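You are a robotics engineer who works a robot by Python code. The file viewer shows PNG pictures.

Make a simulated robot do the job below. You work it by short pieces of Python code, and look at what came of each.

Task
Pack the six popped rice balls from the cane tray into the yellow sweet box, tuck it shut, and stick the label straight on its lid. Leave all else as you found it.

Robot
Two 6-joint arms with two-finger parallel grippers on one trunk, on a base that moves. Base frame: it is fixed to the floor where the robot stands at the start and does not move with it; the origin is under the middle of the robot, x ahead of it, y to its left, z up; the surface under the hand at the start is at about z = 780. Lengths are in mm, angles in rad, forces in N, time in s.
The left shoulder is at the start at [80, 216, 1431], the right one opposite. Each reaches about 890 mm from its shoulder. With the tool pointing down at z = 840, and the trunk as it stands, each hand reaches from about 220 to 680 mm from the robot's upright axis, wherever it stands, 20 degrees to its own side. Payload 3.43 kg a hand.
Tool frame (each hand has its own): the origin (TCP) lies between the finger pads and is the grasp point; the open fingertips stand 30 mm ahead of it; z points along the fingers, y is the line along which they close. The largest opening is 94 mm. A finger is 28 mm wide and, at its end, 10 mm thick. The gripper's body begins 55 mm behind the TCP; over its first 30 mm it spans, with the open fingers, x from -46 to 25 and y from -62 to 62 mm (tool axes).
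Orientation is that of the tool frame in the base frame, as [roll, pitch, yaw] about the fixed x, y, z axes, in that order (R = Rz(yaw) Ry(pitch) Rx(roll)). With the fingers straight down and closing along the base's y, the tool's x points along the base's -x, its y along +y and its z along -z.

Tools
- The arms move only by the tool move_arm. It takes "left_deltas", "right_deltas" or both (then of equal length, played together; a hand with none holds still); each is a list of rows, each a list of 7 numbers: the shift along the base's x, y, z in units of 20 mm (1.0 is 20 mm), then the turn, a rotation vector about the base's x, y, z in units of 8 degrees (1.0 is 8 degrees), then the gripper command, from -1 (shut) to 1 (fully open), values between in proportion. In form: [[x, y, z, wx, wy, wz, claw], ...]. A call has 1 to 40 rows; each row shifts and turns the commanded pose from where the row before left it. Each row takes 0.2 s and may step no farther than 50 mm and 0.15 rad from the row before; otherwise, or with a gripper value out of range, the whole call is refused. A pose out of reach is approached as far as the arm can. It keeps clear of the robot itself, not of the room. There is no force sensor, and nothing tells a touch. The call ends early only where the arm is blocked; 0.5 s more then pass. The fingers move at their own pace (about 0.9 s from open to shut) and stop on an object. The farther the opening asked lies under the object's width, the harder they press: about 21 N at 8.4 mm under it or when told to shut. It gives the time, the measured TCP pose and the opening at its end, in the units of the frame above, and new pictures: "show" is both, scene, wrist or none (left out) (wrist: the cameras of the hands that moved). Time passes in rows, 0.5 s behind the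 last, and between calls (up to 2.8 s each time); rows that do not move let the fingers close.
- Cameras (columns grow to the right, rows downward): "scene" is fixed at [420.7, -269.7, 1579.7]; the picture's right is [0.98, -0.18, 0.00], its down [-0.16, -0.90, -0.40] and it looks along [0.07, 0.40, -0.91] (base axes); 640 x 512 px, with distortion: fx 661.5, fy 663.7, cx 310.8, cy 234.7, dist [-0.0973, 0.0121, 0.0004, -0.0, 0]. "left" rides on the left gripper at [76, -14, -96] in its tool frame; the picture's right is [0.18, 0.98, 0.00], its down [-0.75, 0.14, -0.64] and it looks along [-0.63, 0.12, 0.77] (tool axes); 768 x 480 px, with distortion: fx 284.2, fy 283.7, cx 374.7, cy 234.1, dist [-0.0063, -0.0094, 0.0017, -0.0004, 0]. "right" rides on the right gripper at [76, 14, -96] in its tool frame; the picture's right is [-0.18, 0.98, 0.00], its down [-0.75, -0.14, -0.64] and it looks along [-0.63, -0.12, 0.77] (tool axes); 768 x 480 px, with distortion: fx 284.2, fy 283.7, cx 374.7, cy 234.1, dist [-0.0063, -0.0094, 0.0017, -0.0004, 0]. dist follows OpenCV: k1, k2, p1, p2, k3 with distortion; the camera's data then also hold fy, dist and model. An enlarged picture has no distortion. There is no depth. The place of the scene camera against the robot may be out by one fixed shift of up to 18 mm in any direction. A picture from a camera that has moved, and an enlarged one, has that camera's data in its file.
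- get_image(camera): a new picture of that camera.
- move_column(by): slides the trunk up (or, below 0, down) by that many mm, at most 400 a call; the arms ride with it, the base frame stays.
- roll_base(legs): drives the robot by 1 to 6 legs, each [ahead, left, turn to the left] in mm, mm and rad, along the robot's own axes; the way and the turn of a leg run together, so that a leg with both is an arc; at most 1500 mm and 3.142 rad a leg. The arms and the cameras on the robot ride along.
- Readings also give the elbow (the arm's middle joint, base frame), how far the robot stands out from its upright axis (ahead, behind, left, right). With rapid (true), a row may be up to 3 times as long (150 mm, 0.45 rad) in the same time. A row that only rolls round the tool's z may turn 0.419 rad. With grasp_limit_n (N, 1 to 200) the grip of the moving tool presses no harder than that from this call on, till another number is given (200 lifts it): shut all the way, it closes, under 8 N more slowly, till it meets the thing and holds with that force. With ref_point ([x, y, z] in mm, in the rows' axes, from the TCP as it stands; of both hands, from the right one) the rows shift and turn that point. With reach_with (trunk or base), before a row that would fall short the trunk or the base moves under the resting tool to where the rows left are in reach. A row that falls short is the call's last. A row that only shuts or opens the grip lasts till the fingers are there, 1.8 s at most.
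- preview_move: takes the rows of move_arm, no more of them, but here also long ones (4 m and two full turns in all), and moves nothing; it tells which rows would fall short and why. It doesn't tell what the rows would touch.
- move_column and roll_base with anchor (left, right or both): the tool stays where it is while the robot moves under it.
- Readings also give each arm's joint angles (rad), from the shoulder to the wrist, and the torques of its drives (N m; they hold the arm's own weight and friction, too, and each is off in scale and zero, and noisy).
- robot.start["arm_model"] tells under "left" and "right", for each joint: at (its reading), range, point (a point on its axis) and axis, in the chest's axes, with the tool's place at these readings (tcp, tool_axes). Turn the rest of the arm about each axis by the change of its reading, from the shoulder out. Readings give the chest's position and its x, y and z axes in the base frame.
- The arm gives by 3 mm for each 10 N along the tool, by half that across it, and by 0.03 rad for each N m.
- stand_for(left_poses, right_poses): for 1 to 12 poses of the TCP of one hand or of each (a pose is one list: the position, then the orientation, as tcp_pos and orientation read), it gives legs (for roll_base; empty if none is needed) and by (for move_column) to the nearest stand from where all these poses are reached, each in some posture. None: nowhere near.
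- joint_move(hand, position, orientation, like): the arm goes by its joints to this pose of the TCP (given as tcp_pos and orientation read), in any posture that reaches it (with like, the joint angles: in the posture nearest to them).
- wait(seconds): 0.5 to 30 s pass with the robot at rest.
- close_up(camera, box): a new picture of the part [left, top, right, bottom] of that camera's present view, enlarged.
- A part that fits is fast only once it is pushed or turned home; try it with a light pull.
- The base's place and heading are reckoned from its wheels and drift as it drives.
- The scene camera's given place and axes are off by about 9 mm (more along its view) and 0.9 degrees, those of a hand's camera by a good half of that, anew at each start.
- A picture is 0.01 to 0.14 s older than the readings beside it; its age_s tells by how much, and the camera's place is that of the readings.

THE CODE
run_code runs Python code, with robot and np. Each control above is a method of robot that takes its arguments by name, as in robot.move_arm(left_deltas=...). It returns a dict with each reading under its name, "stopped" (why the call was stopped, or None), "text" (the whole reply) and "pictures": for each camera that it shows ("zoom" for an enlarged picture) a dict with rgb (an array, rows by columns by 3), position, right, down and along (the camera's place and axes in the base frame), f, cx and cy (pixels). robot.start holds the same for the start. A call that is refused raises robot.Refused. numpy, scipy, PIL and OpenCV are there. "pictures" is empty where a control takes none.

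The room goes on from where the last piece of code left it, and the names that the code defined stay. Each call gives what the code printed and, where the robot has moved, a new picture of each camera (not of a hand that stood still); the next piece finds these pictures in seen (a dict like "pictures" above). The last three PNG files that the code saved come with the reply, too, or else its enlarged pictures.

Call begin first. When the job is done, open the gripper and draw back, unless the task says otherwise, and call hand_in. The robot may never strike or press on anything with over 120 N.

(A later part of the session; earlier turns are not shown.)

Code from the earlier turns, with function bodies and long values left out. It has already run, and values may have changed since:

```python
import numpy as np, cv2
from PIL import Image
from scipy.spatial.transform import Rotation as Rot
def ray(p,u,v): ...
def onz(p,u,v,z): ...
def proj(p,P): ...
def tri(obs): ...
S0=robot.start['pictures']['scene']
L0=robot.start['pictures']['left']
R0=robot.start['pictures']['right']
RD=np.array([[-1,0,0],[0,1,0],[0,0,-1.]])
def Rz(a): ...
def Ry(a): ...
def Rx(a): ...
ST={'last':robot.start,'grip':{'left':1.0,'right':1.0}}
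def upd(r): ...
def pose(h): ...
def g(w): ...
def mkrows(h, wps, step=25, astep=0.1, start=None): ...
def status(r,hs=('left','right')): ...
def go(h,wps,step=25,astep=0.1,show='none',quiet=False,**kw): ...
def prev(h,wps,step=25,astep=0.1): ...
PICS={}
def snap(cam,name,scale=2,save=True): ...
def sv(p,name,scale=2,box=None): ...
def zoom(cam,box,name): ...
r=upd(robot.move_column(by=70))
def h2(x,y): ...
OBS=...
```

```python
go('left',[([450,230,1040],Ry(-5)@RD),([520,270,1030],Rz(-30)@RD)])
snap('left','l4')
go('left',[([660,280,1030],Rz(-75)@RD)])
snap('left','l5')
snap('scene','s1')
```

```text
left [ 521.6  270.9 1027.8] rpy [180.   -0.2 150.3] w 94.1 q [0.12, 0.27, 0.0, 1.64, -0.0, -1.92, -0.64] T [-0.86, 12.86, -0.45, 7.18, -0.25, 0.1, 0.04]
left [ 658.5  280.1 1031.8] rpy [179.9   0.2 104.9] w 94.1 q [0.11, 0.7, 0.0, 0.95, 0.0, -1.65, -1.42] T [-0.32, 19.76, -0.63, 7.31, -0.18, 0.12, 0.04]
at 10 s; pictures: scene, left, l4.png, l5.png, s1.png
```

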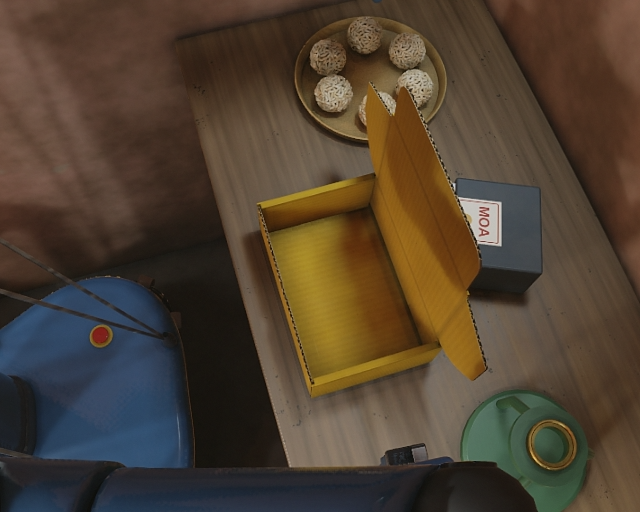

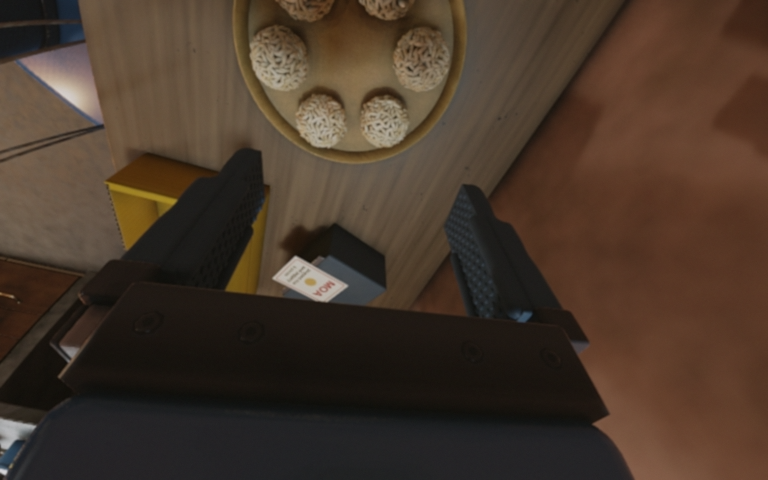

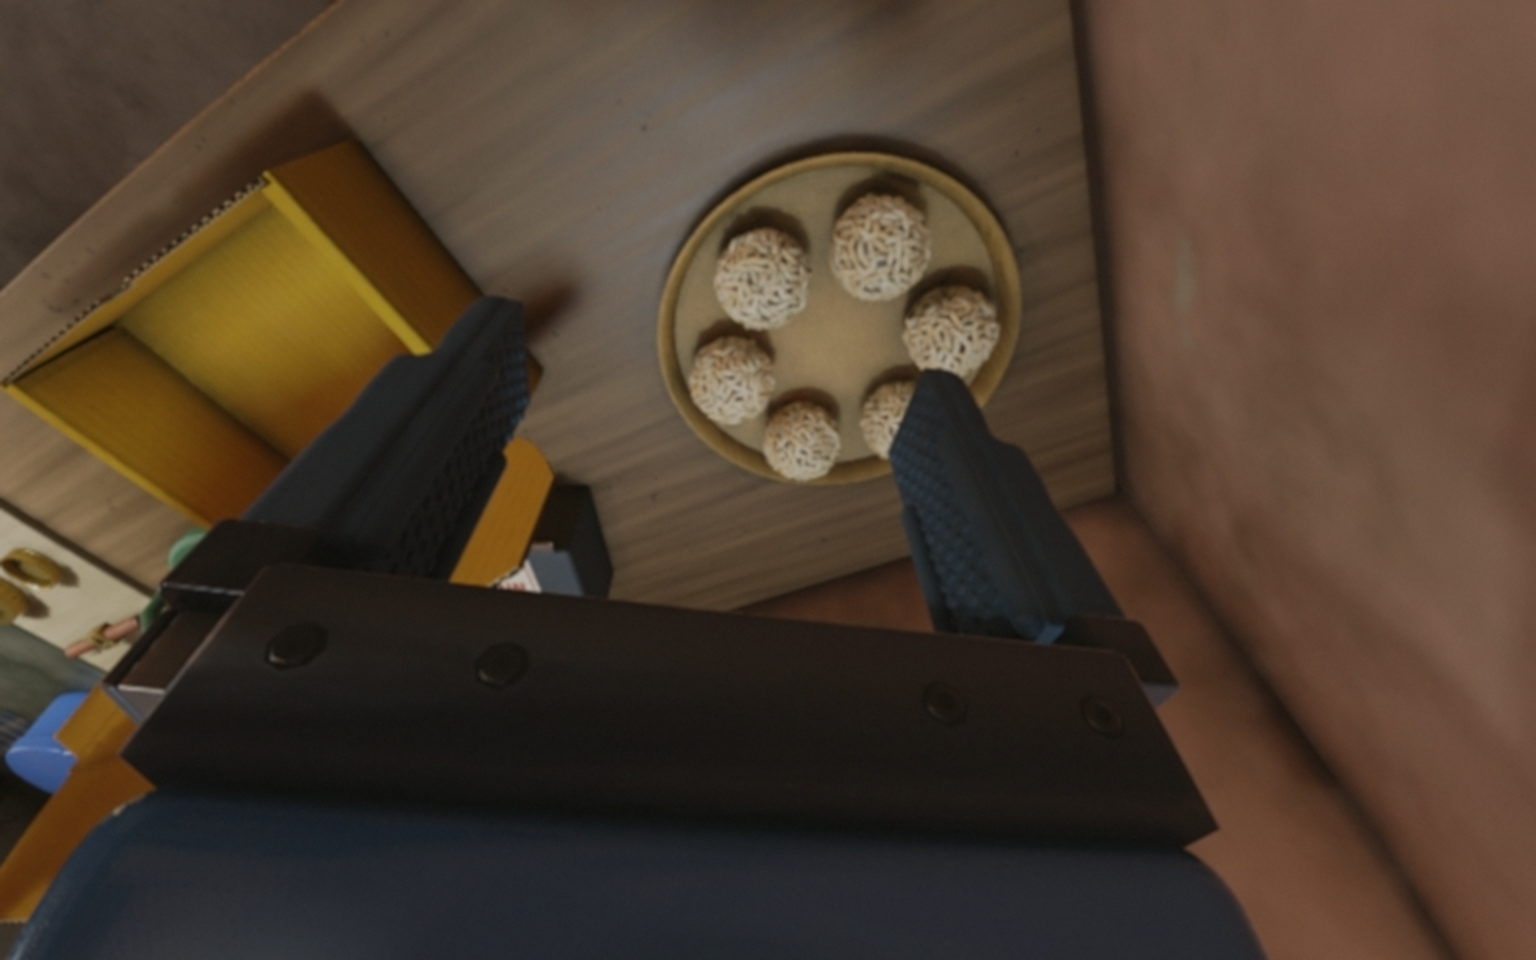

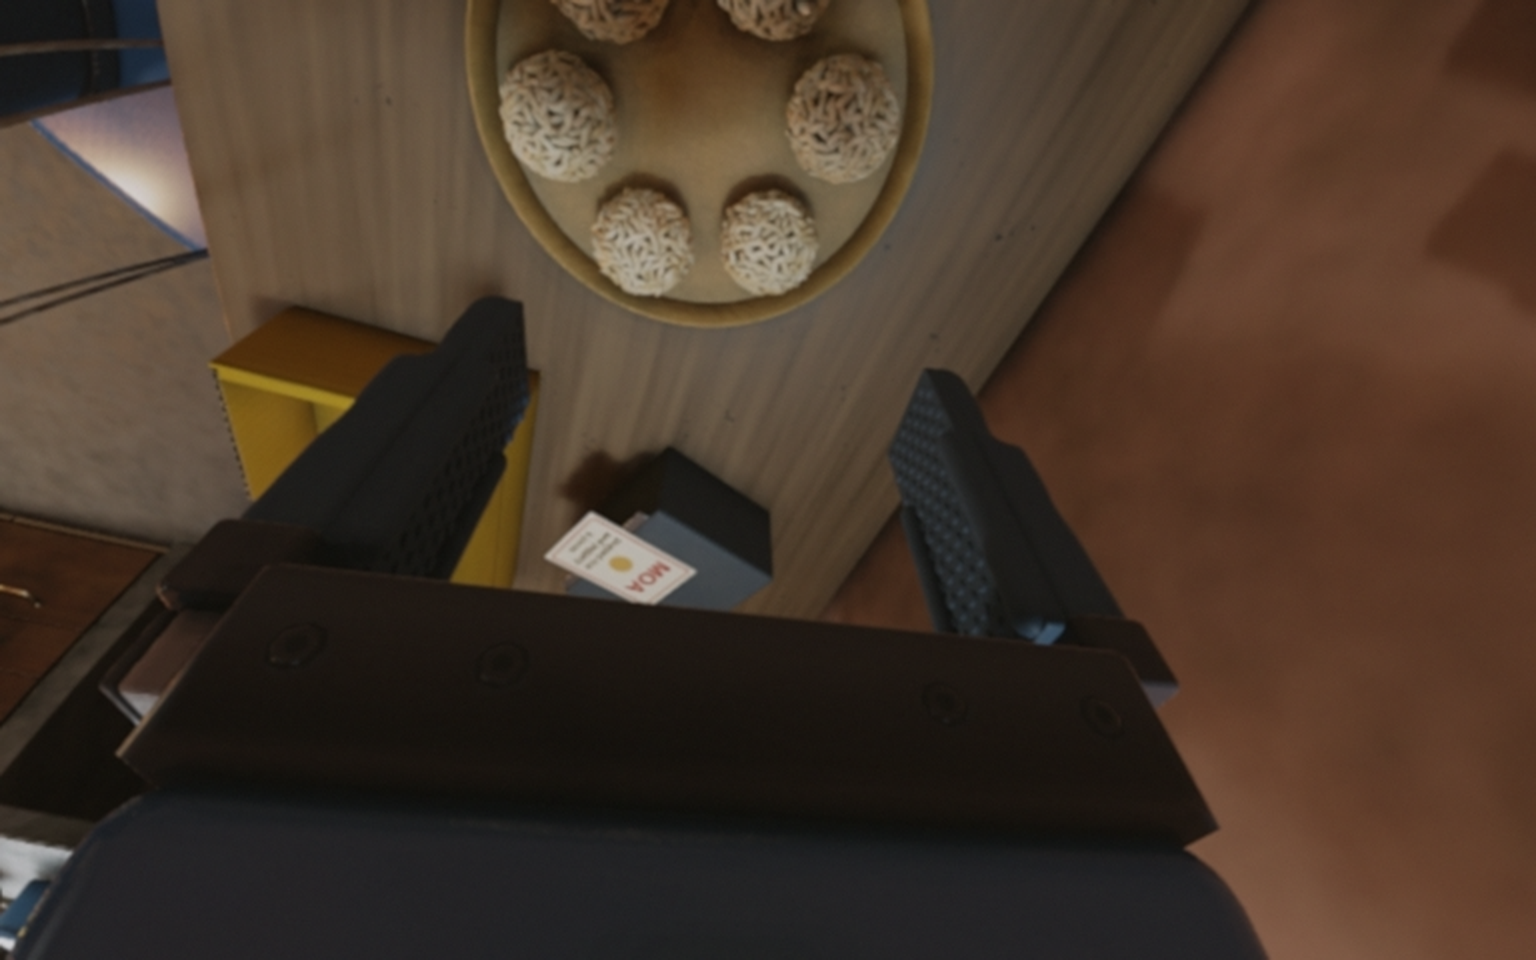

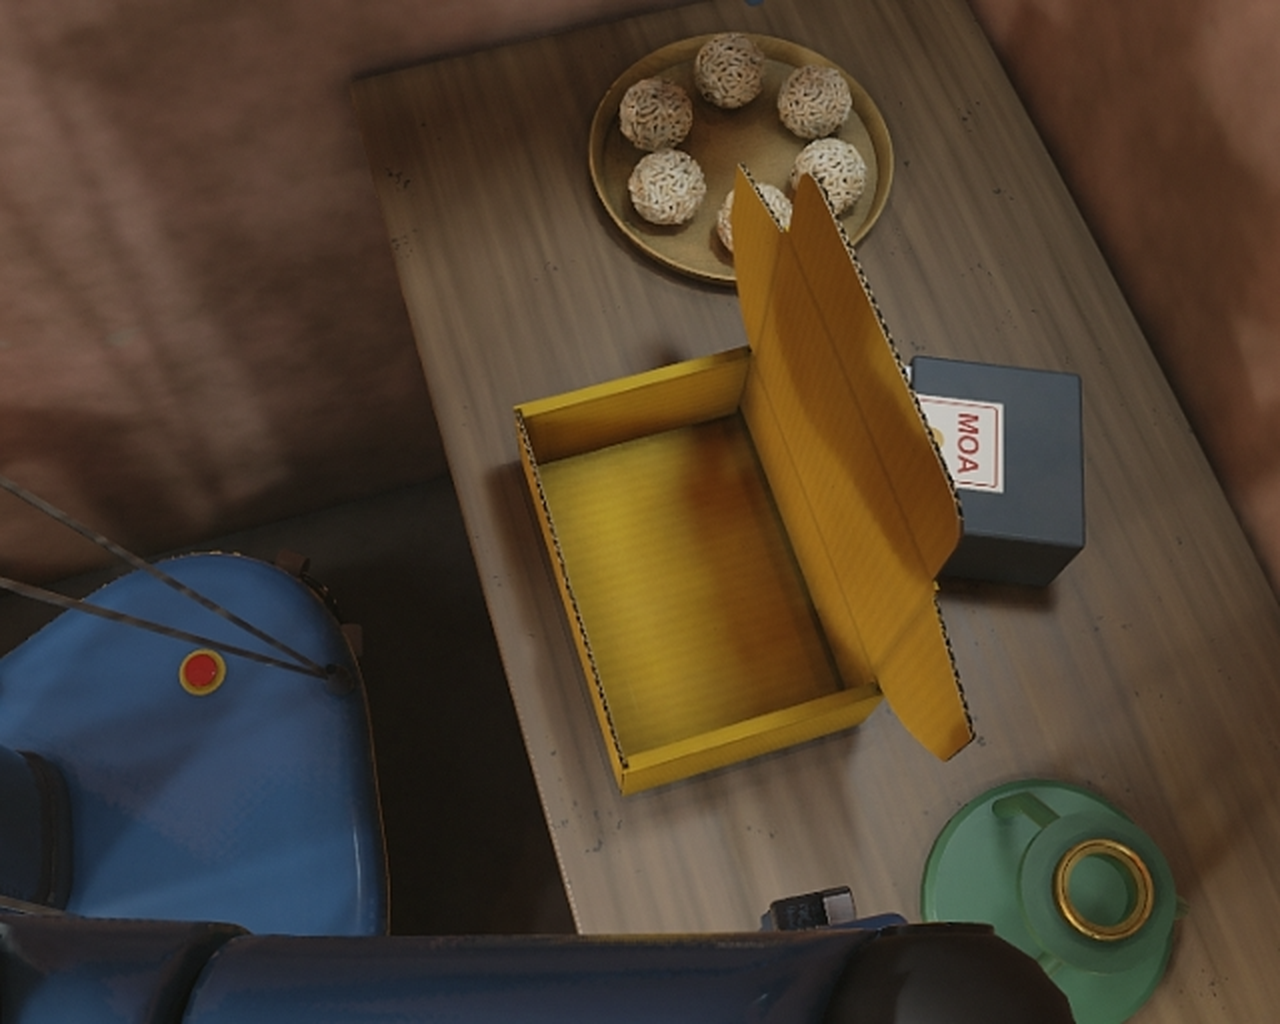

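```python
def add(k,**kw):
    OBS.setdefault(k,{}).update({n:h2(*v) for n,v in kw.items()})
add('FL',l4=(266,172),l5=(211,365)); add('FLb',l4=(351,140),l5=(294,307)); add('FR',l4=(2,385))
add('b1',l4=(762,278),l5=(558,116)); add('b2',l4=(881,247)); add('b3',l4=(951,331)); add('b4',l5=(842,118)); add('b5',l4=(801,440),l5=(769,243)); add('b6',l4=(732,379),l5=(642,242))
add('sp2',l0=(766,244),l1=(762,205),l2=(941,247),l4=(644,128))
add('LFtip',l4=(521,567))
add('dBL',l4=(553,549),l5=(660,511),s0=(916,357))
add('dBR',l5=(773,577),s0=(1081,374))
add('labTL',l5=(696,571),s0=(1004,403))
add('sp3',l5=(998,237),s0=(998,190))
add('sp4',l5=(932,336),s0=(1031,262))
del OBS['sp4']
from scipy.optimize import least_squares
def camof(n): return {'l':'left','r':'right','s':'scene'}[n[0]]
def corr(p,c):
    # c: 6-vector in camera axes (mm, rad)
    M=np.stack([p['right'],p['down'],p['along']],1).astype(float)
    U,_,Vt=np.linalg.svd(M);M=U@Vt
    M2=M@Rot.from_rotvec(c[3:6]).as_matrix()
    q=dict(p); q['position']=np.array(p['position'])+M@c[:3]; q['right'],q['down'],q['along']=M2.T
    return q
CAL={'left':np.zeros(6),'right':np.zeros(6),'scene':np.zeros(6)}
def C(n): return corr(PICS[n],CAL[camof(n)])
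def BA(OBS,same=[],verbose=True):
    ks=[k for k in OBS if len(OBS[k])>1]
    X0=np.array([tri([(C(n),*uv) for n,uv in OBS[k].items()])[0] for k in ks])
    cams=['left','right','scene']
    sig={'left':[3,3,3,.006,.006,.006],'right':[3,3,3,.006,.006,.006],'scene':[12,12,15,.01,.01,.01]}
    def f(x,det=False):
        cal={c:x[6*i:6*i+6]*np.array(sig[c]) for i,c in enumerate(cams)}
        X=x[18:].reshape(-1,3); res=[x[:18]]; cache={}; D={}
        for i,k in enumerate(ks):
            for n,uv in OBS[k].items():
                if n not in cache: cache[n]=corr(PICS[n],cal[camof(n)])
                e=proj(cache[n],X[i])[0]-uv; D[k,n]=e
                res.append(e/ (0.8*max(1,PICS[n]['f']/(661.5 if n[0]=='s' else 284.2))))
        for grp in same:
            z=np.array([X[ks.index(k),2] for k in grp if k in ks]); res.append((z-z.mean())/1.0)
        if det: return cal,dict(zip(ks,X)),D
        return np.concatenate(res)
    x0=np.concatenate([np.concatenate([CAL[c]/np.array(sig[c]) for c in cams]),X0.ravel()])
    s=least_squares(f,x0,loss='soft_l1',x_scale=1.0)
    cal,X,D=f(s.x,True)
    if verbose:
        for c in cams: print(c,cal[c][:3],np.degrees(cal[c][3:]).round(2).tolist())
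        for k in ks: print(k,X[k],{n:round(float(np.linalg.norm(D[k,n])),1) for n in OBS[k]})
    return cal,X
SAME=[['TC','FLb','FRb','sp1','sp2','sp3'],['FL','FR','BL','BRi'],['b1','b2','b3','b4','b5','b6'],['dBL','dBR','labTL']]
cal,X=BA(OBS,SAME)
```

```text
left [ 5.9 -1.8  6.5] [-0.27, 0.27, 0.47]
right [-0.1  3.   1.3] [-0.21, -0.13, 0.23]
scene [10.1  1.8 -7. ] [-0.05, 0.63, -0.15]
TC [355.2 431.  777.5] {'l0': 0.2, 'l1': 0.6, 'l2': 1.2, 'l3': 1.3, 's0': 0.6}
FL [438.1  92.3 855. ] {'l0': 0.2, 'l1': 2.9, 'l2': 1.5, 'l3': 0.8, 's0': 0.6, 'l4': 0.6, 'l5': 1.6}
FLb [438.9  89.9 779.1] {'l0': 0.7, 'l1': 0.7, 'l2': 1.7, 'l3': 0.5, 'l4': 2.6, 'l5': 0.9}
FR [ 463.3 -139.4  855.8] {'l2': 1.1, 'l3': 0.7, 's0': 1.2, 'l4': 1.9}
FRb [ 464.4 -138.6  778.2] {'l2': 2.2, 'l3': 1.1, 's0': 0.4}
BL [591.  108.6 856. ] {'l2': 0.3, 'l3': 2.2, 's0': 0.7}
BRi [ 614.  -118.   855.9] {'l1': 0.0, 'l2': 0.6, 'l3': 1.0}
fBR [ 609.5 -113.4  786. ] {'l0': 0.5, 'l1': 1.6, 'l2': 1.2, 'l3': 1.3}
fBL [588.6  98.1 783.9] {'l3': 0.2, 's0': 0.2, 'r1': 0.2}
LFtip [586.4 161.3 973.6] {'l1': 2.0, 'l2': 0.8, 's0': 0.5, 'l4': 0.4}
sp1 [408.  379.8 777.6] {'l0': 0.5, 'l1': 0.6, 'l2': 1.2, 'l3': 0.5}
b1 [571.9 270.4 807.2] {'l0': 0.8, 'l1': 0.3, 'l3': 0.2, 's0': 0.5, 'l4': 0.2, 'l5': 0.5}
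b2 [576.5 336.8 807.3] {'l1': 0.3, 'l2': 2.0, 'l3': 1.1, 's0': 0.2, 'l4': 0.4}
b3 [640.  367.2 807.5] {'l3': 0.2, 's0': 0.4, 'l4': 0.3}
b4 [695.2 327.7 807.9] {'l0': 0.8, 'l1': 0.1, 's0': 0.4, 'l5': 0.0}
b5 [689.8 259.5 807.7] {'l0': 0.8, 'l1': 0.2, 'l2': 1.8, 's0': 1.1, 'l4': 0.4, 'l5': 0.3}
b6 [627.7 230.8 807.4] {'l0': 0.8, 'l1': 0.5, 'l2': 1.1, 'l4': 0.6, 'l5': 0.3}
sp2 [485.7 234.9 777.5] {'l0': 0.5, 'l1': 0.9, 'l2': 1.1, 'l4': 0.1}
dBL [693.6  83.9 852.7] {'l4': 6.5, 'l5': 1.1, 's0': 0.4}
dBR [794.9  54.1 853.1] {'l5': 0.8, 's0': 0.5}
labTL [738.9  41.3 854.6] {'l5': 0.9, 's0': 0.7}
sp3 [835.  292.8 776.5] {'l5': 20.3, 's0': 24.8}
at 10 s; pictures: none, as the robot has not moved
```

```python
del OBS['sp3']; del OBS['dBL']['l4']
cal,X=BA(OBS,SAME,verbose=False); CAL.update(cal)
for c in cal: print(c,cal[c][:3],np.degrees(cal[c][3:]).round(2).tolist())
for k in X: print(k,X[k])
def toolpose(r,h): return np.array(r[h+'_tcp_pos'],float),Rot.from_euler('xyz',r[h+'_orientation']).as_matrix()
for h,n,pts in (('left','l0',[(523,302),(528,400),(925,369),(890,455)]),('right','r0',[(549,362),(587,445),(943,290),(939,388)])):
    p,R=toolpose(robot.start,h)
    for nm,P in (('raw',PICS[n]),('cal',C(n))):
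        out=[]
        for (u,v) in pts:
            o,d=ray(P,*h2(u,v)); o=R.T@(o-p); d=R.T@d
            out.append(o+d*(30-o[2])/d[2])
        print(h,nm,np.array(out).tolist() and [np.round(a,1).tolist() for a in out])
for k in ['b1','b2','b3','b4','b5','b6']:
    pass
P=C('l4')
for k,(a,b) in {'b1':((714,278),(810,278)),'b2':((832,247),(931,247))}.items():
    o,d1=ray(P,*h2(*a));o,d2=ray(P,*h2(*b)); print(k,np.arccos(d1@d2)*np.linalg.norm(X[k]-o))
print('tray',[onz(C('s0'),*h2(u,v),800) for u,v in [(588,160),(893,160),(740,32),(735,281)]])
print('base',[onz(C('s0'),*h2(u,v),300) for u,v in [(388,900),(360,700)]])
print('table edge',[onz(C('s0'),*h2(u,v),778) for u,v in [(580,930),(447,440)]])
```

```text
left [ 6.1 -1.8  6.6] [-0.17, 0.24, 0.47]
right [-0.2  2.7  1.5] [-0.21, -0.15, 0.21]
scene [10.  -0.7 -8.3] [-0.23, 0.61, -0.03]
TC [354.9 430.6 778. ]
FL [437.8  92.3 854.8]
FLb [438.5  89.9 779. ]
FR [ 462.9 -139.5  855.6]
FRb [ 463.8 -138.8  778.7]
BL [590.8 108.6 855.6]
BRi [ 613.5 -118.   855.6]
fBR [ 609.  -113.4  785.8]
fBL [588.5  98.1 783.1]
LFtip [586.4 161.4 973.2]
sp1 [407.6 379.3 778.1]
b1 [571.8 270.6 806.3]
b2 [576.6 337.  806.3]
b3 [640.2 367.4 806.4]
b4 [695.4 327.9 806.7]
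b5 [690.  259.6 806.7]
b6 [627.6 230.9 806.4]
sp2 [485.2 235.  777.9]
dBL [694.4  84.5 851.9]
dBR [795.2  53.8 852.2]
labTL [739.1  41.1 853.7]
left raw [[11.0, -56.7, 30.0], [-17.0, -57.3, 30.0], [11.2, 43.1, 30.0], [-17.4, 43.8, 30.0]]
left cal [[12.5, -47.2, 30.0], [-14.1, -47.8, 30.0], [11.9, 48.0, 30.0], [-15.4, 48.5, 30.0]]
right raw [[18.2, -48.8, 30.0], [-8.4, -49.0, 30.0], [19.3, 47.3, 30.0], [-7.2, 47.0, 30.0]]
right cal [[14.8, -50.3, 30.0], [-12.1, -50.7, 30.0], [15.5, 46.4, 30.0], [-11.3, 46.0, 30.0]]
b1 53.962478386933086
b2 52.74033413643363
tray [array([521.2, 308.5, 800. ]), array([741.4, 270.4, 800. ]), array([657.3, 407.6, 800. ]), array([604.2, 189.3, 800. ])]
base [array([ 248.8, -116. ,  300. ]), array([244.5,  79.3, 300. ])]
table edge [array([ 424.9, -211.5,  778. ]), array([390.5, 114.9, 778. ])]
at 10 s; pictures: none, as the robot has not moved
```

```python
rimobs=[('l4',657,330),('l4',1020,280),('l4',850,152),('l4',830,484),('l4',700,225),('s0',588,160),('s0',893,160),('s0',740,32),('s0',700,276),('l5',466,30),('l5',933,60),('l5',712,327),('l1',655,420),('l1',810,294),('l1',790,543),('l0',642,490),('l0',830,347)]
def f(x): return [np.linalg.norm(onz(C(n),*h2(u,v),x[2])[:2]-x[:2])-x[3] for n,u,v in rimobs]
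s=least_squares(f,[632,298,800,110]); print(s.x,np.array(s.fun)); TRAY=s.x
go('left',[([540,230,1030],Rz(-75)@RD),([470,200,1000],Rz(-90)@RD,g(64))])
zoom('scene',[200,0,360,150],'z1')
snap('left','l6')
```

```text
[634.4 298.7 798.3 112.3] [-0.4  0.7 -0.2  0.9 -0.8  1.3 -1.2  0.5  1.1 -1.5 -0.7  0.4 -0.4  0.3
 -0.3  0.8 -0.5]
left [468.6 198.2 998.8] rpy [179.9  -0.4  90.1] w 64.1 q [-0.05, 0.11, 0.0, 1.77, -0.01, -1.87, -1.52] T [-0.03, 10.81, -0.6, 6.8, -0.09, 0.26, 0.02]
at 13 s; pictures: scene, left, z1.png, l6.png
```

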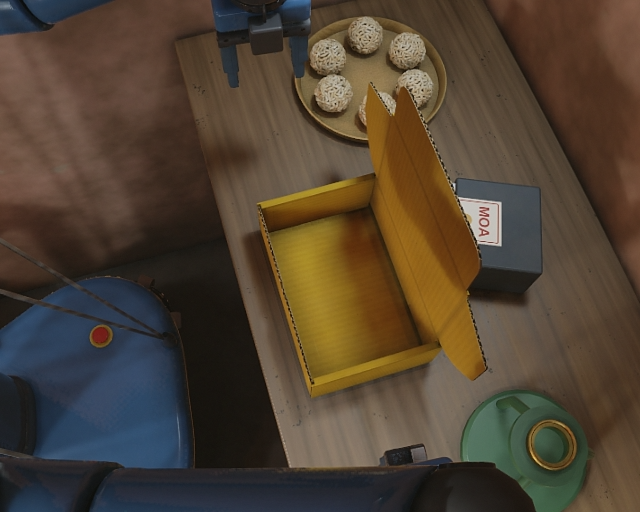

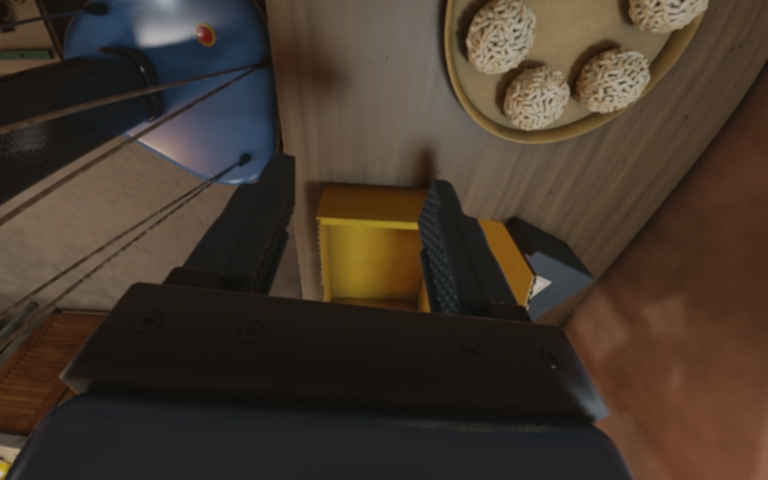

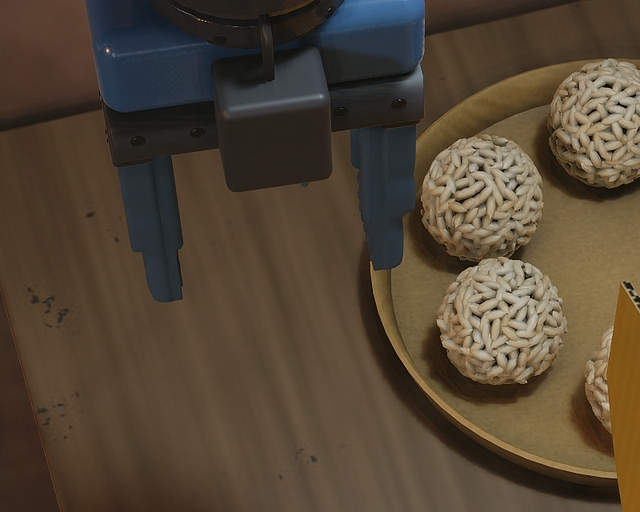

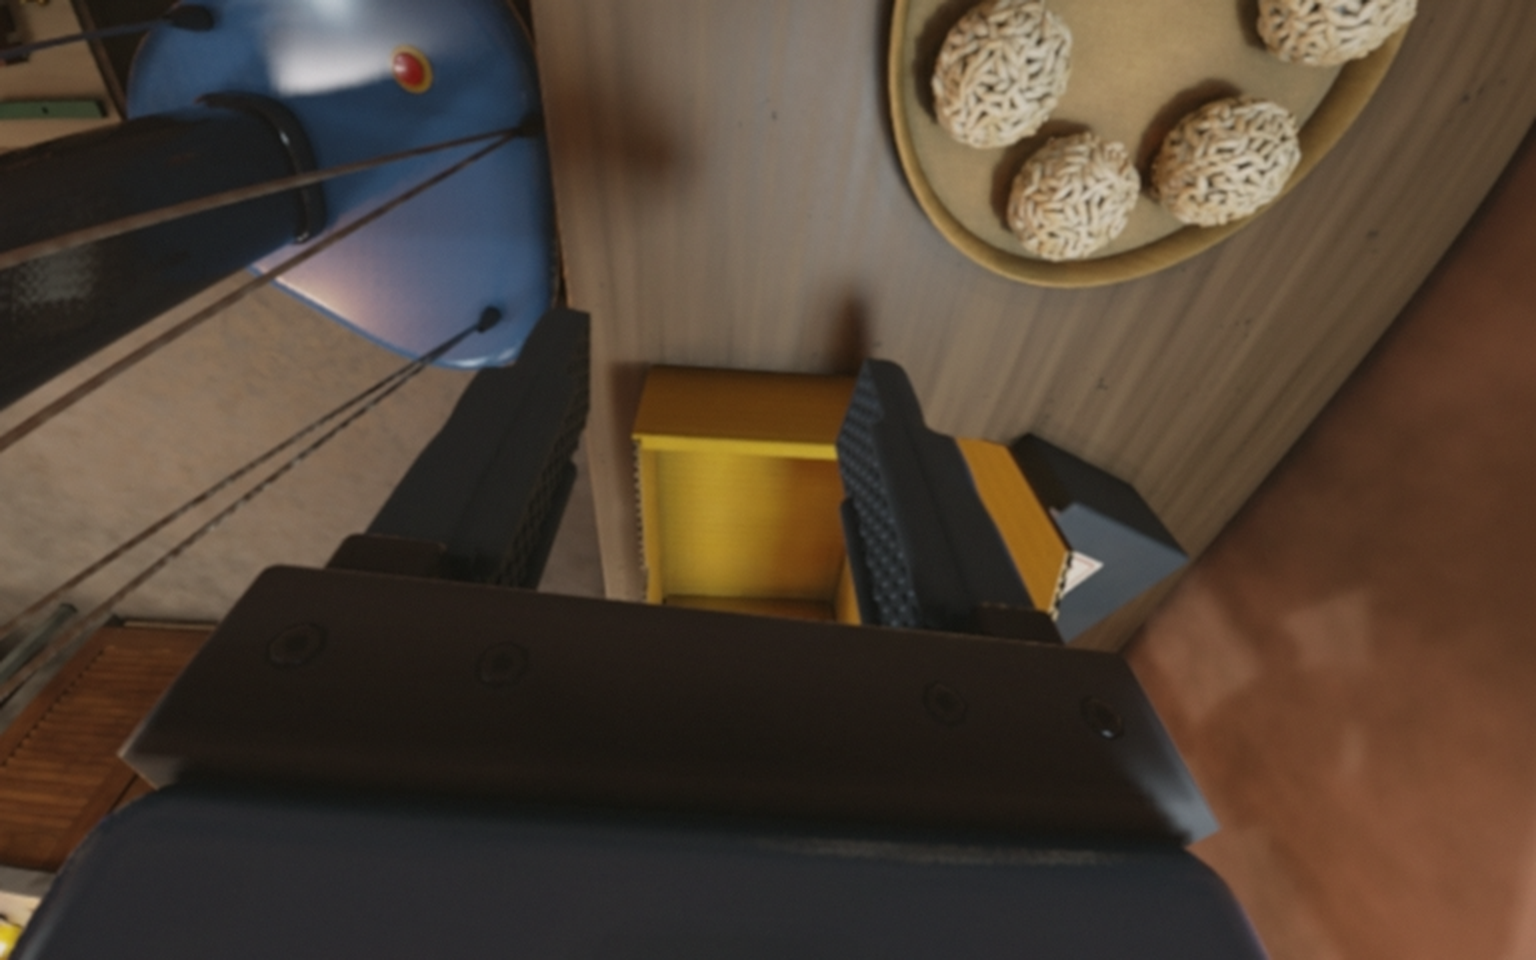

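```python
camof=lambda n: PICS[n].get('cam') or {'l':'left','r':'right','s':'scene','z':'scene'}[n[0]]
p,R=pose('left')
print(proj(C('z1'),[p+R@[-13,-37,30],p+R@[-13,37,30]]))
go('left',[([490,220,1000],Rz(0)@RD,g(64))])
r=upd(robot.move_column(by=-110)); status(r); print(r['chest position'])
BALL={k:X[k].copy() for k in ['b1','b2','b3','b4','b5','b6']}
def tcp_for(c,R,off=19,dx=0): return np.array(c,float)-R[:,2]*off-R[:,0]*dx
R1=Rz(24)@RD
# outward radial is +tool x here; shift the fingers 3 mm outward
t=tcp_for(BALL['b1'],R1,dx=-3)
go('left',[(t+[0,0,70],R1,g(62))])
go('left',[(t+[0,0,42],R1,g(62))])
p=snap('left','l7')
print(t,proj(C('l7'),BALL['b1'])*2)
```

```text
[[162.3 301.3]
 [378.1 269.2]]
left [ 491.3  219.9 1000.4] rpy [-179.9    0.4  179.9] w 64.1 q [0.01, 0.16, 0.0, 1.7, 0.0, -1.86, -0.01] T [-0.11, 11.91, -0.44, 6.63, -0.06, 0.24, 0.0]
left [490.4 219.2 891.4] rpy [-179.9    0.4  179.8] w 64.1 q [0.01, 0.16, 0.0, 1.7, 0.0, -1.86, -0.02] T [-0.54, 11.17, -0.55, 6.94, -0.15, 0.22, 0.0]
right [ 513.6 -300.4  892. ] rpy [179.9   0.  180. ] w 94.1 q [0.19, 0.25, 0.0, 1.58, 0.0, -1.83, -0.19] T [-0.47, 13.34, 0.29, 6.33, -0.1, 0.15, 0.11]
[-0.9, 0.0, 1392.6]
left [568.9 271.2 895.2] rpy [-179.7   -0.3 -156.1] w 61.8 q [0.12, 0.4, 0.0, 1.38, 0.01, -1.78, 0.3] T [-0.46, 15.17, -0.34, 7.54, -0.19, 0.18, -0.08]
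left [571.1 268.4 866. ] rpy [ 179.9   -0.1 -156.1] w 61.8 q [0.11, 0.4, 0.0, 1.29, -0.0, -1.69, 0.31] T [-0.49, 15.27, -0.54, 7.46, -0.12, 0.12, 0.01]
[569.  269.3 825.3] [[724.9 337.1]]
at 21 s; pictures: scene, right, left, l7.png
```

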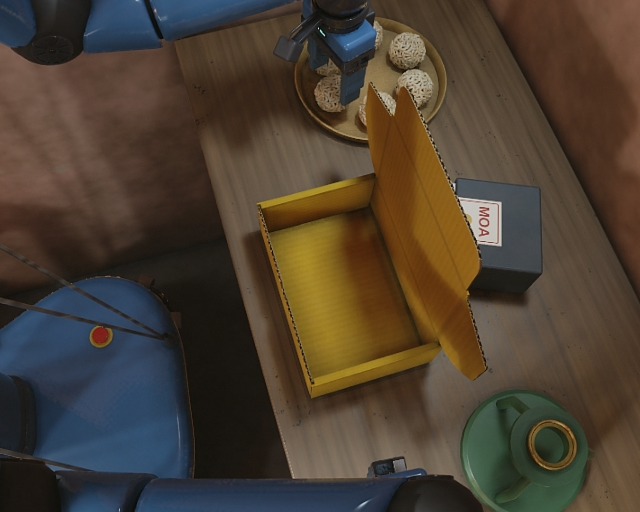

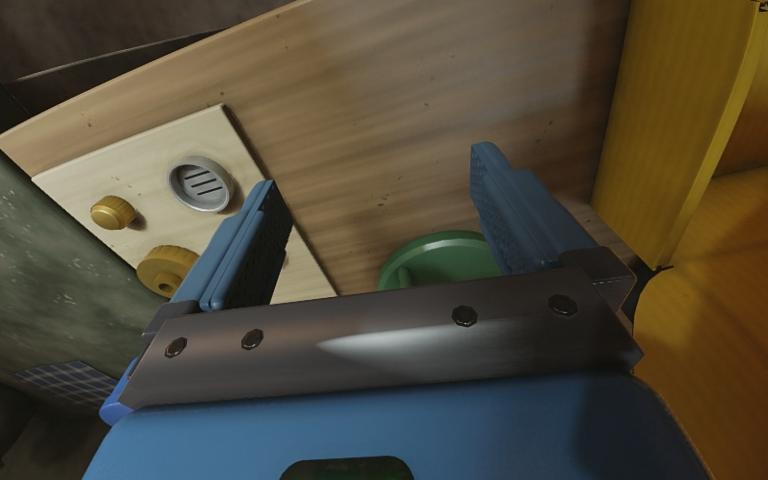

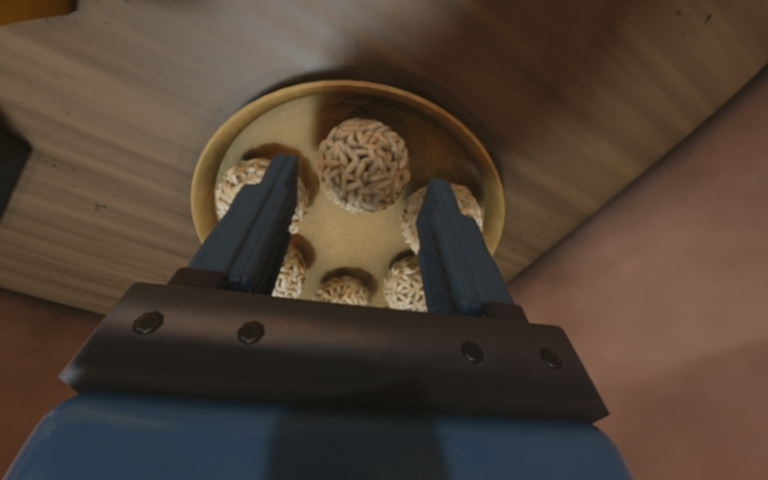

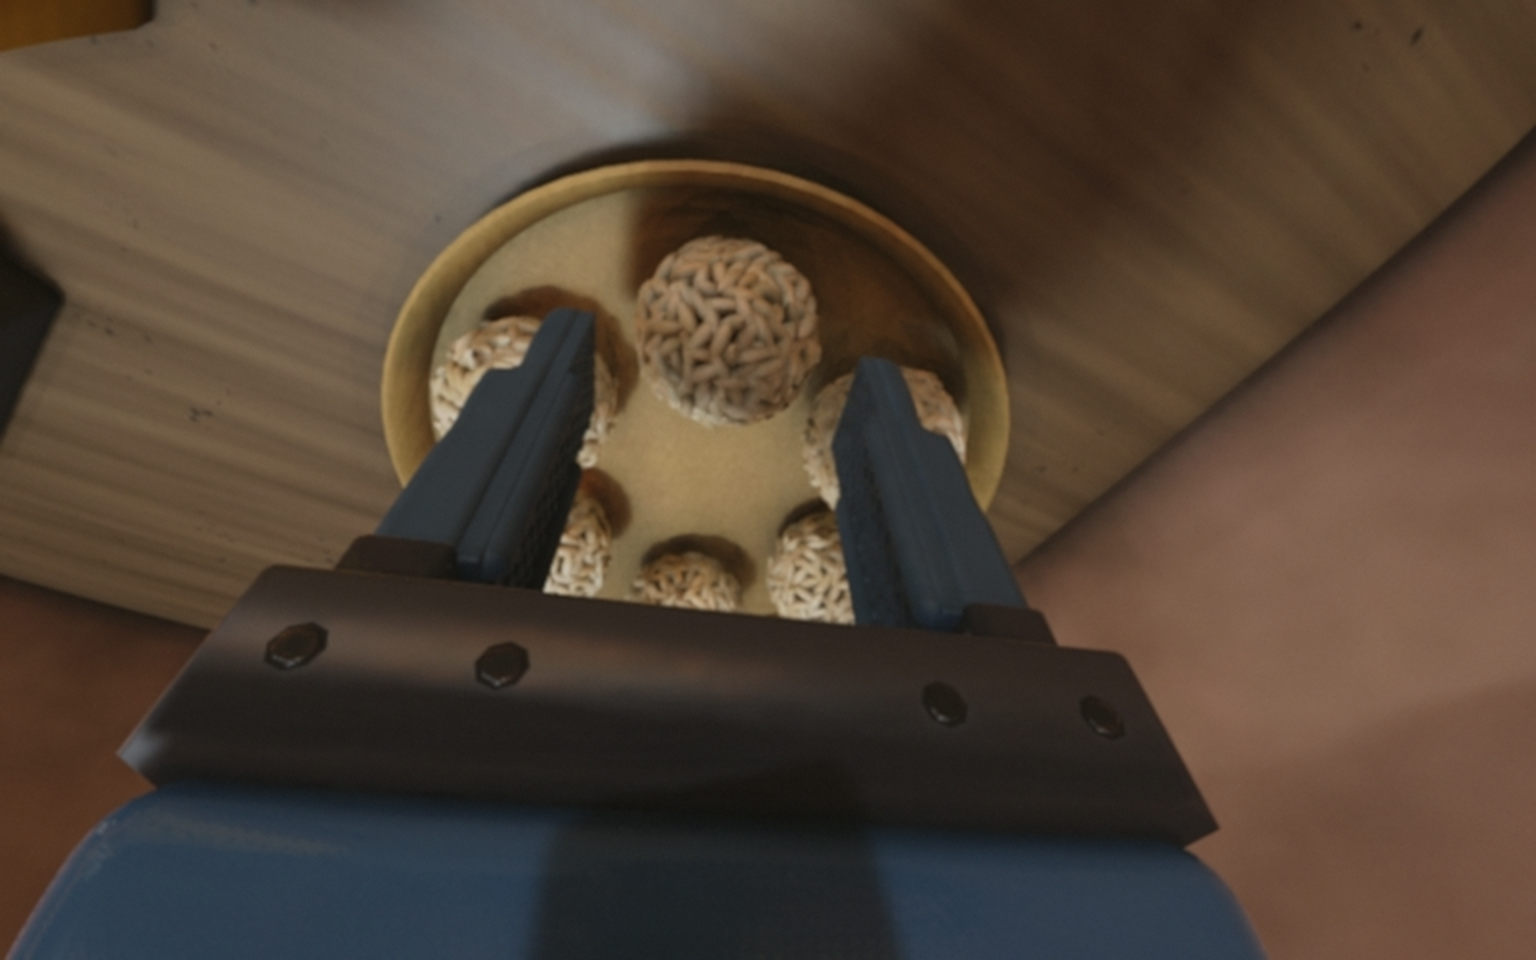

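```python
CMD={h:pose(h) for h in ('left','right')}
def resync(*hs):
    for h in hs or ('left','right'): CMD[h]=pose(h)
def applyrows(h,rows):
    p,R=CMD[h]
    for r_ in rows:
        p=p+np.array(r_[:3])*20; R=Rot.from_rotvec(np.array(r_[3:6])*np.radians(8)).as_matrix()@R
    CMD[h]=(p,R)
def err(h):
    p,R=pose(h); return p-CMD[h][0],Rot.from_matrix(R@CMD[h][1].T).as_rotvec()
def blend(h,a):
    e,w=err(h); CMD[h]=(CMD[h][0]+a*e,Rot.from_rotvec(a*w).as_matrix()@CMD[h][1])
def rep(r,h):
    e,w=err(h); print(h,np.array(r[h+'_tcp_pos']),'err',e,np.degrees(w),'w',r[h+'_gripper_width'],'T',r[h+'_joint torques'])
def go(h,wps,step=25,astep=0.1,show='none',quiet=False,a=0.3,**kw):
    rows,gr=mkrows(h,wps,step,astep,start=CMD[h])
    for i in range(0,len(rows),40):
        ch=rows[i:i+40]
        r=upd(robot.move_arm(**{h+'_deltas':ch},show=show if i+40>=len(rows) else 'none',**kw))
        ST['grip'][h]=ch[-1][6]; applyrows(h,ch)
        if r.get('stopped'): break
    if not quiet or r.get('stopped'): rep(r,h)
    if r.get('stopped'):
        print('STOPPED',r['stopped']); resync(h); raise RuntimeError('stopped')
    if np.linalg.norm(err(h)[0])>8: print('BIG ERR',r['text'])
    blend(h,a)
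    return r
def prev(h,wps,step=25,astep=0.1,start=None):
    rows,gr=mkrows(h,wps,step,astep,start=CMD[h])
    r=robot.preview_move(**{h+'_deltas':rows}); print(r['text']); return r
go('left',[(t+[0,0,20],R1,g(62))],step=12)
go('left',[(t,R1,g(62))],step=8)
snap('left','l8')
go('left',[(None,None,-1,1)],grasp_limit_n=4)
go('left',[(None,None,-1,2)])
go('left',[(t+[0,0,40],R1,-1)],step=10)
snap('left','l9')
```

```text
left [567.8 269.7 848.3] err [-1.2  0.4  3. ] [ 0.1 -0.1  0.3] w 61.8 T [-0.46, 15.81, -0.37, 6.81, -0.22, 0.04, -0.05]
left [568.4 270.3 826.1] err [-0.6  1.   0.8] [ 0.1 -0.1  0.3] w 61.8 T [-0.32, 15.69, -0.51, 7.11, -0.12, 0.21, -0.05]
left [568.3 269.9 825.2] err [-0.6  0.3 -0.4] [0.1 0.  0.2] w 51.0 T [-0.44, 15.79, -0.59, 6.6, -0.13, 0.29, -0.01]
left [568.4 269.9 825.2] err [-0.3  0.2 -0.3] [0.1 0.  0.2] w 50.9 T [-0.31, 15.3, -0.52, 6.9, -0.1, 0.23, -0.02]
left [568.4 268.8 865.4] err [-0.6 -0.5  0.1] [ 0.1 -0.1 -0.2] w 50.9 T [-0.39, 15.9, -0.5, 6.97, -0.12, 0.06, -0.01]
at 27 s; pictures: scene, left, l8.png, l9.png
```

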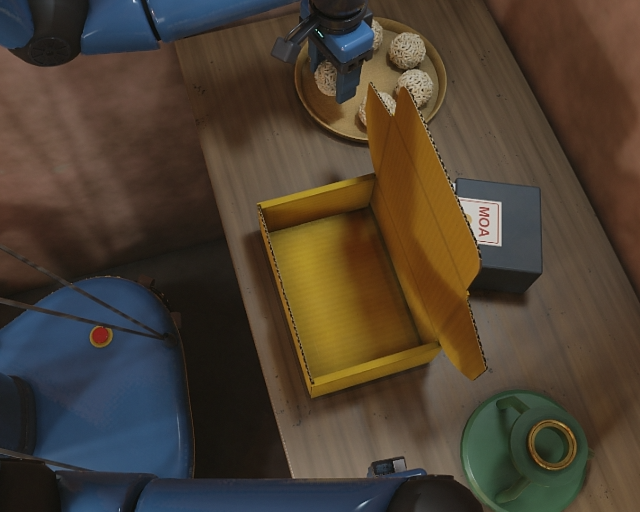

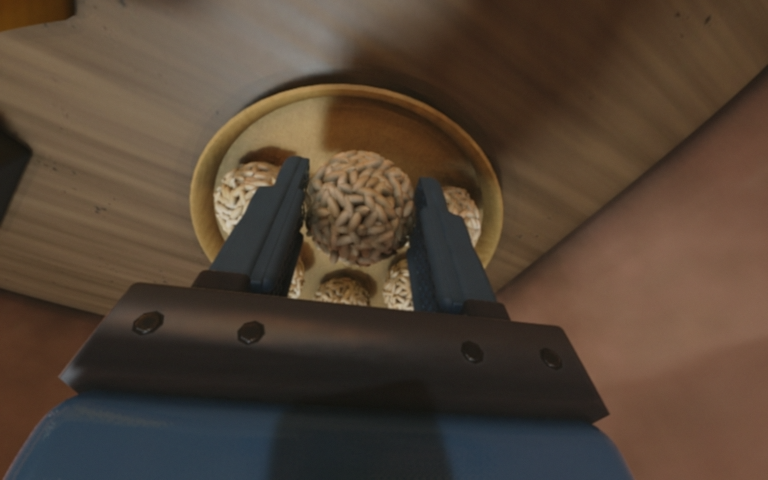

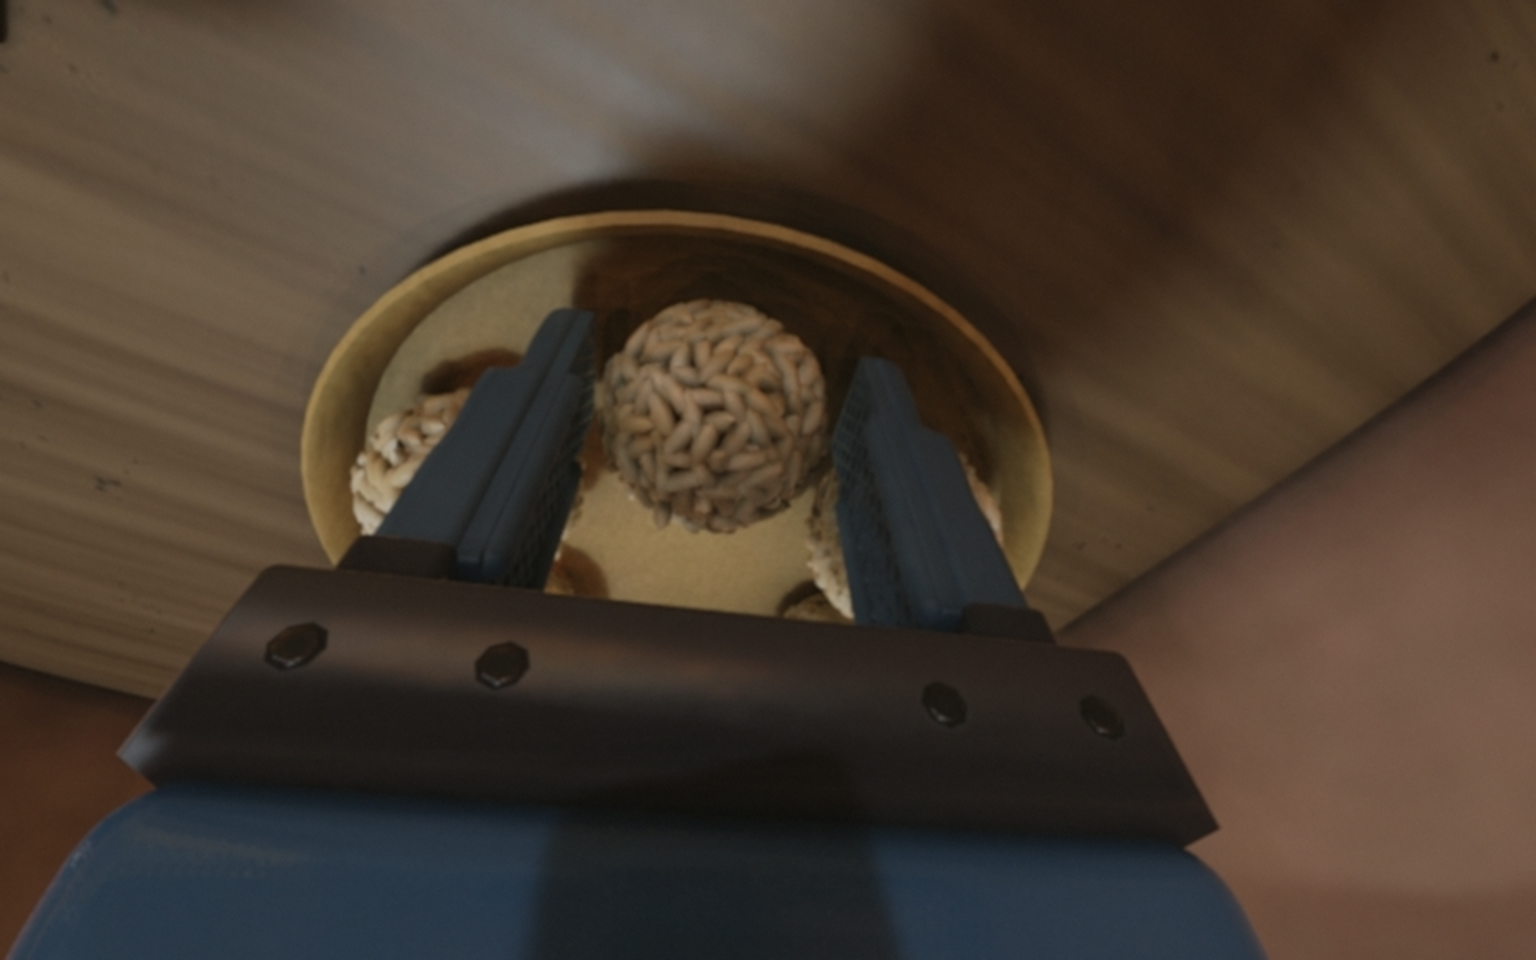

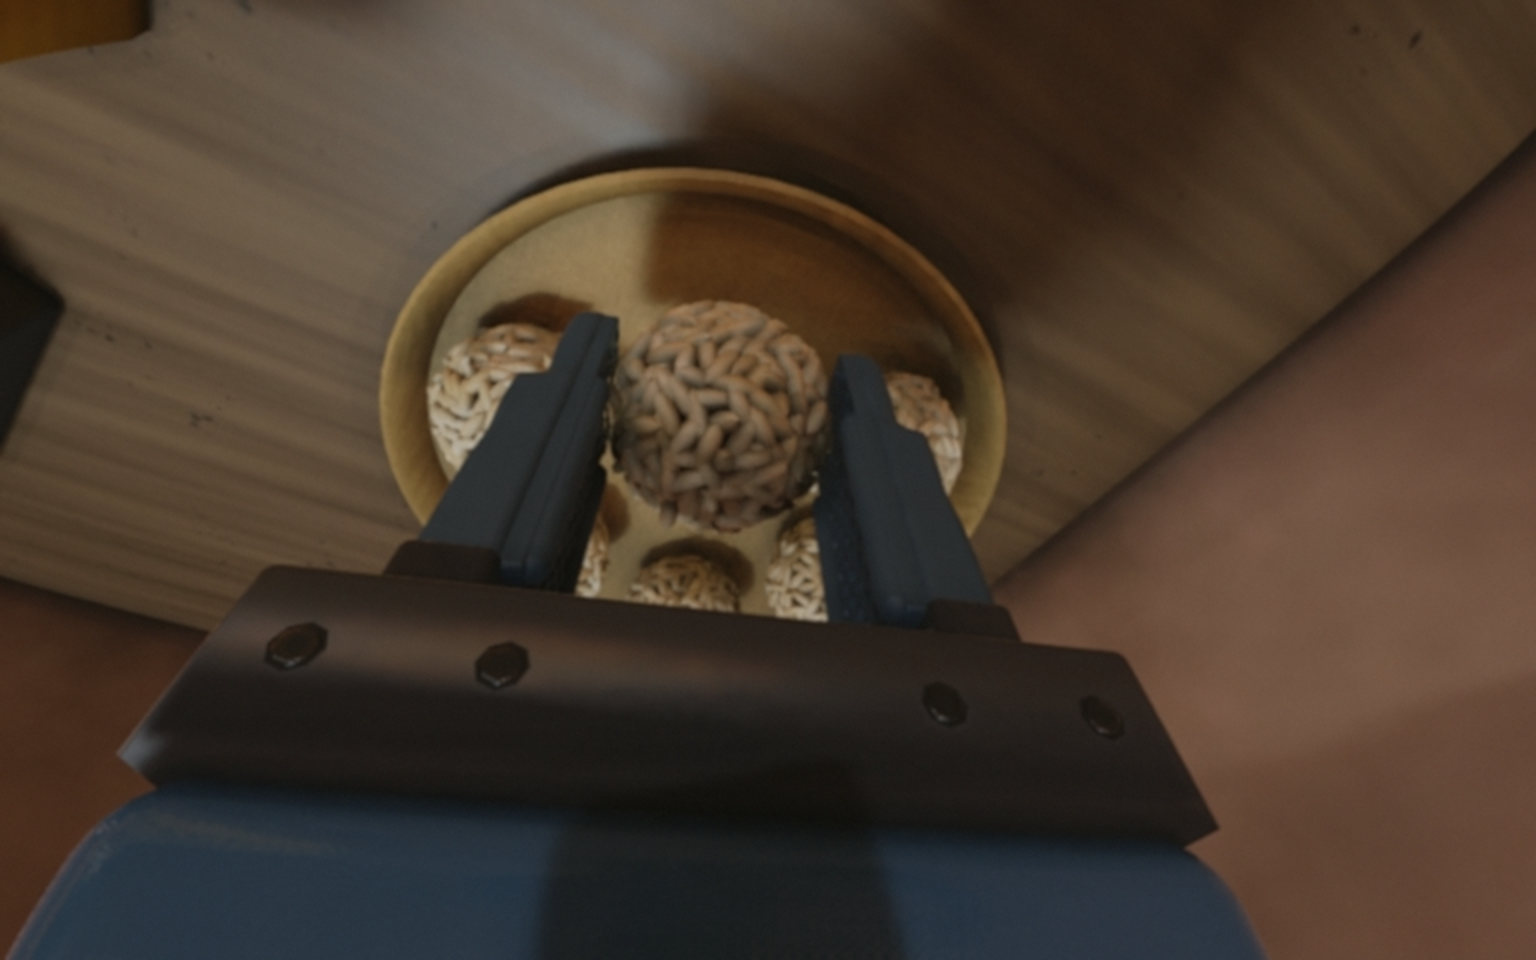

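```python
BYAW=6.1; BO=np.array([450.4,-23.6,0.])
def B(u,v,z): return BO+Rz(BYAW)@np.array([u,v,z],float)
def toB(P): return Rz(-BYAW)@(np.array(P)-BO)
def Rplace(tilt,lean): return Rz(BYAW)@Rx(lean)@Ry(-tilt)@RD
Rm=Rplace(12,0)
def carry_wps(u,v,Rp,dx):
    return [(tcp_for([510,235,910],Rm),Rm,-1),(tcp_for(B(70,v*0.7,910),Rp),Rp,-1),(tcp_for(B(u,v,809),Rp,dx=dx)-Rp[:,2]*70,Rp,-1)]
Rp=Rplace(15,-12)
w=[(t+[0,0,75],R1,-1)]+carry_wps(108,-64.5,Rp,-3)
prev('left',w+[(tcp_for(B(108,-64.5,809),Rp,dx=-3),Rp)],step=40)
go('left',w,step=25)
snap('left','l10')
```

```text
every row is in reach
left [537.1 -62.4 893.4] err [ 0.1 -1.   1.1] [-0.2 -0.1  0. ] w 50.9 T [-0.48, 14.45, -0.72, 8.02, -0.17, 0.48, 0.0]
at 32 s; pictures: scene, left, l10.png
```

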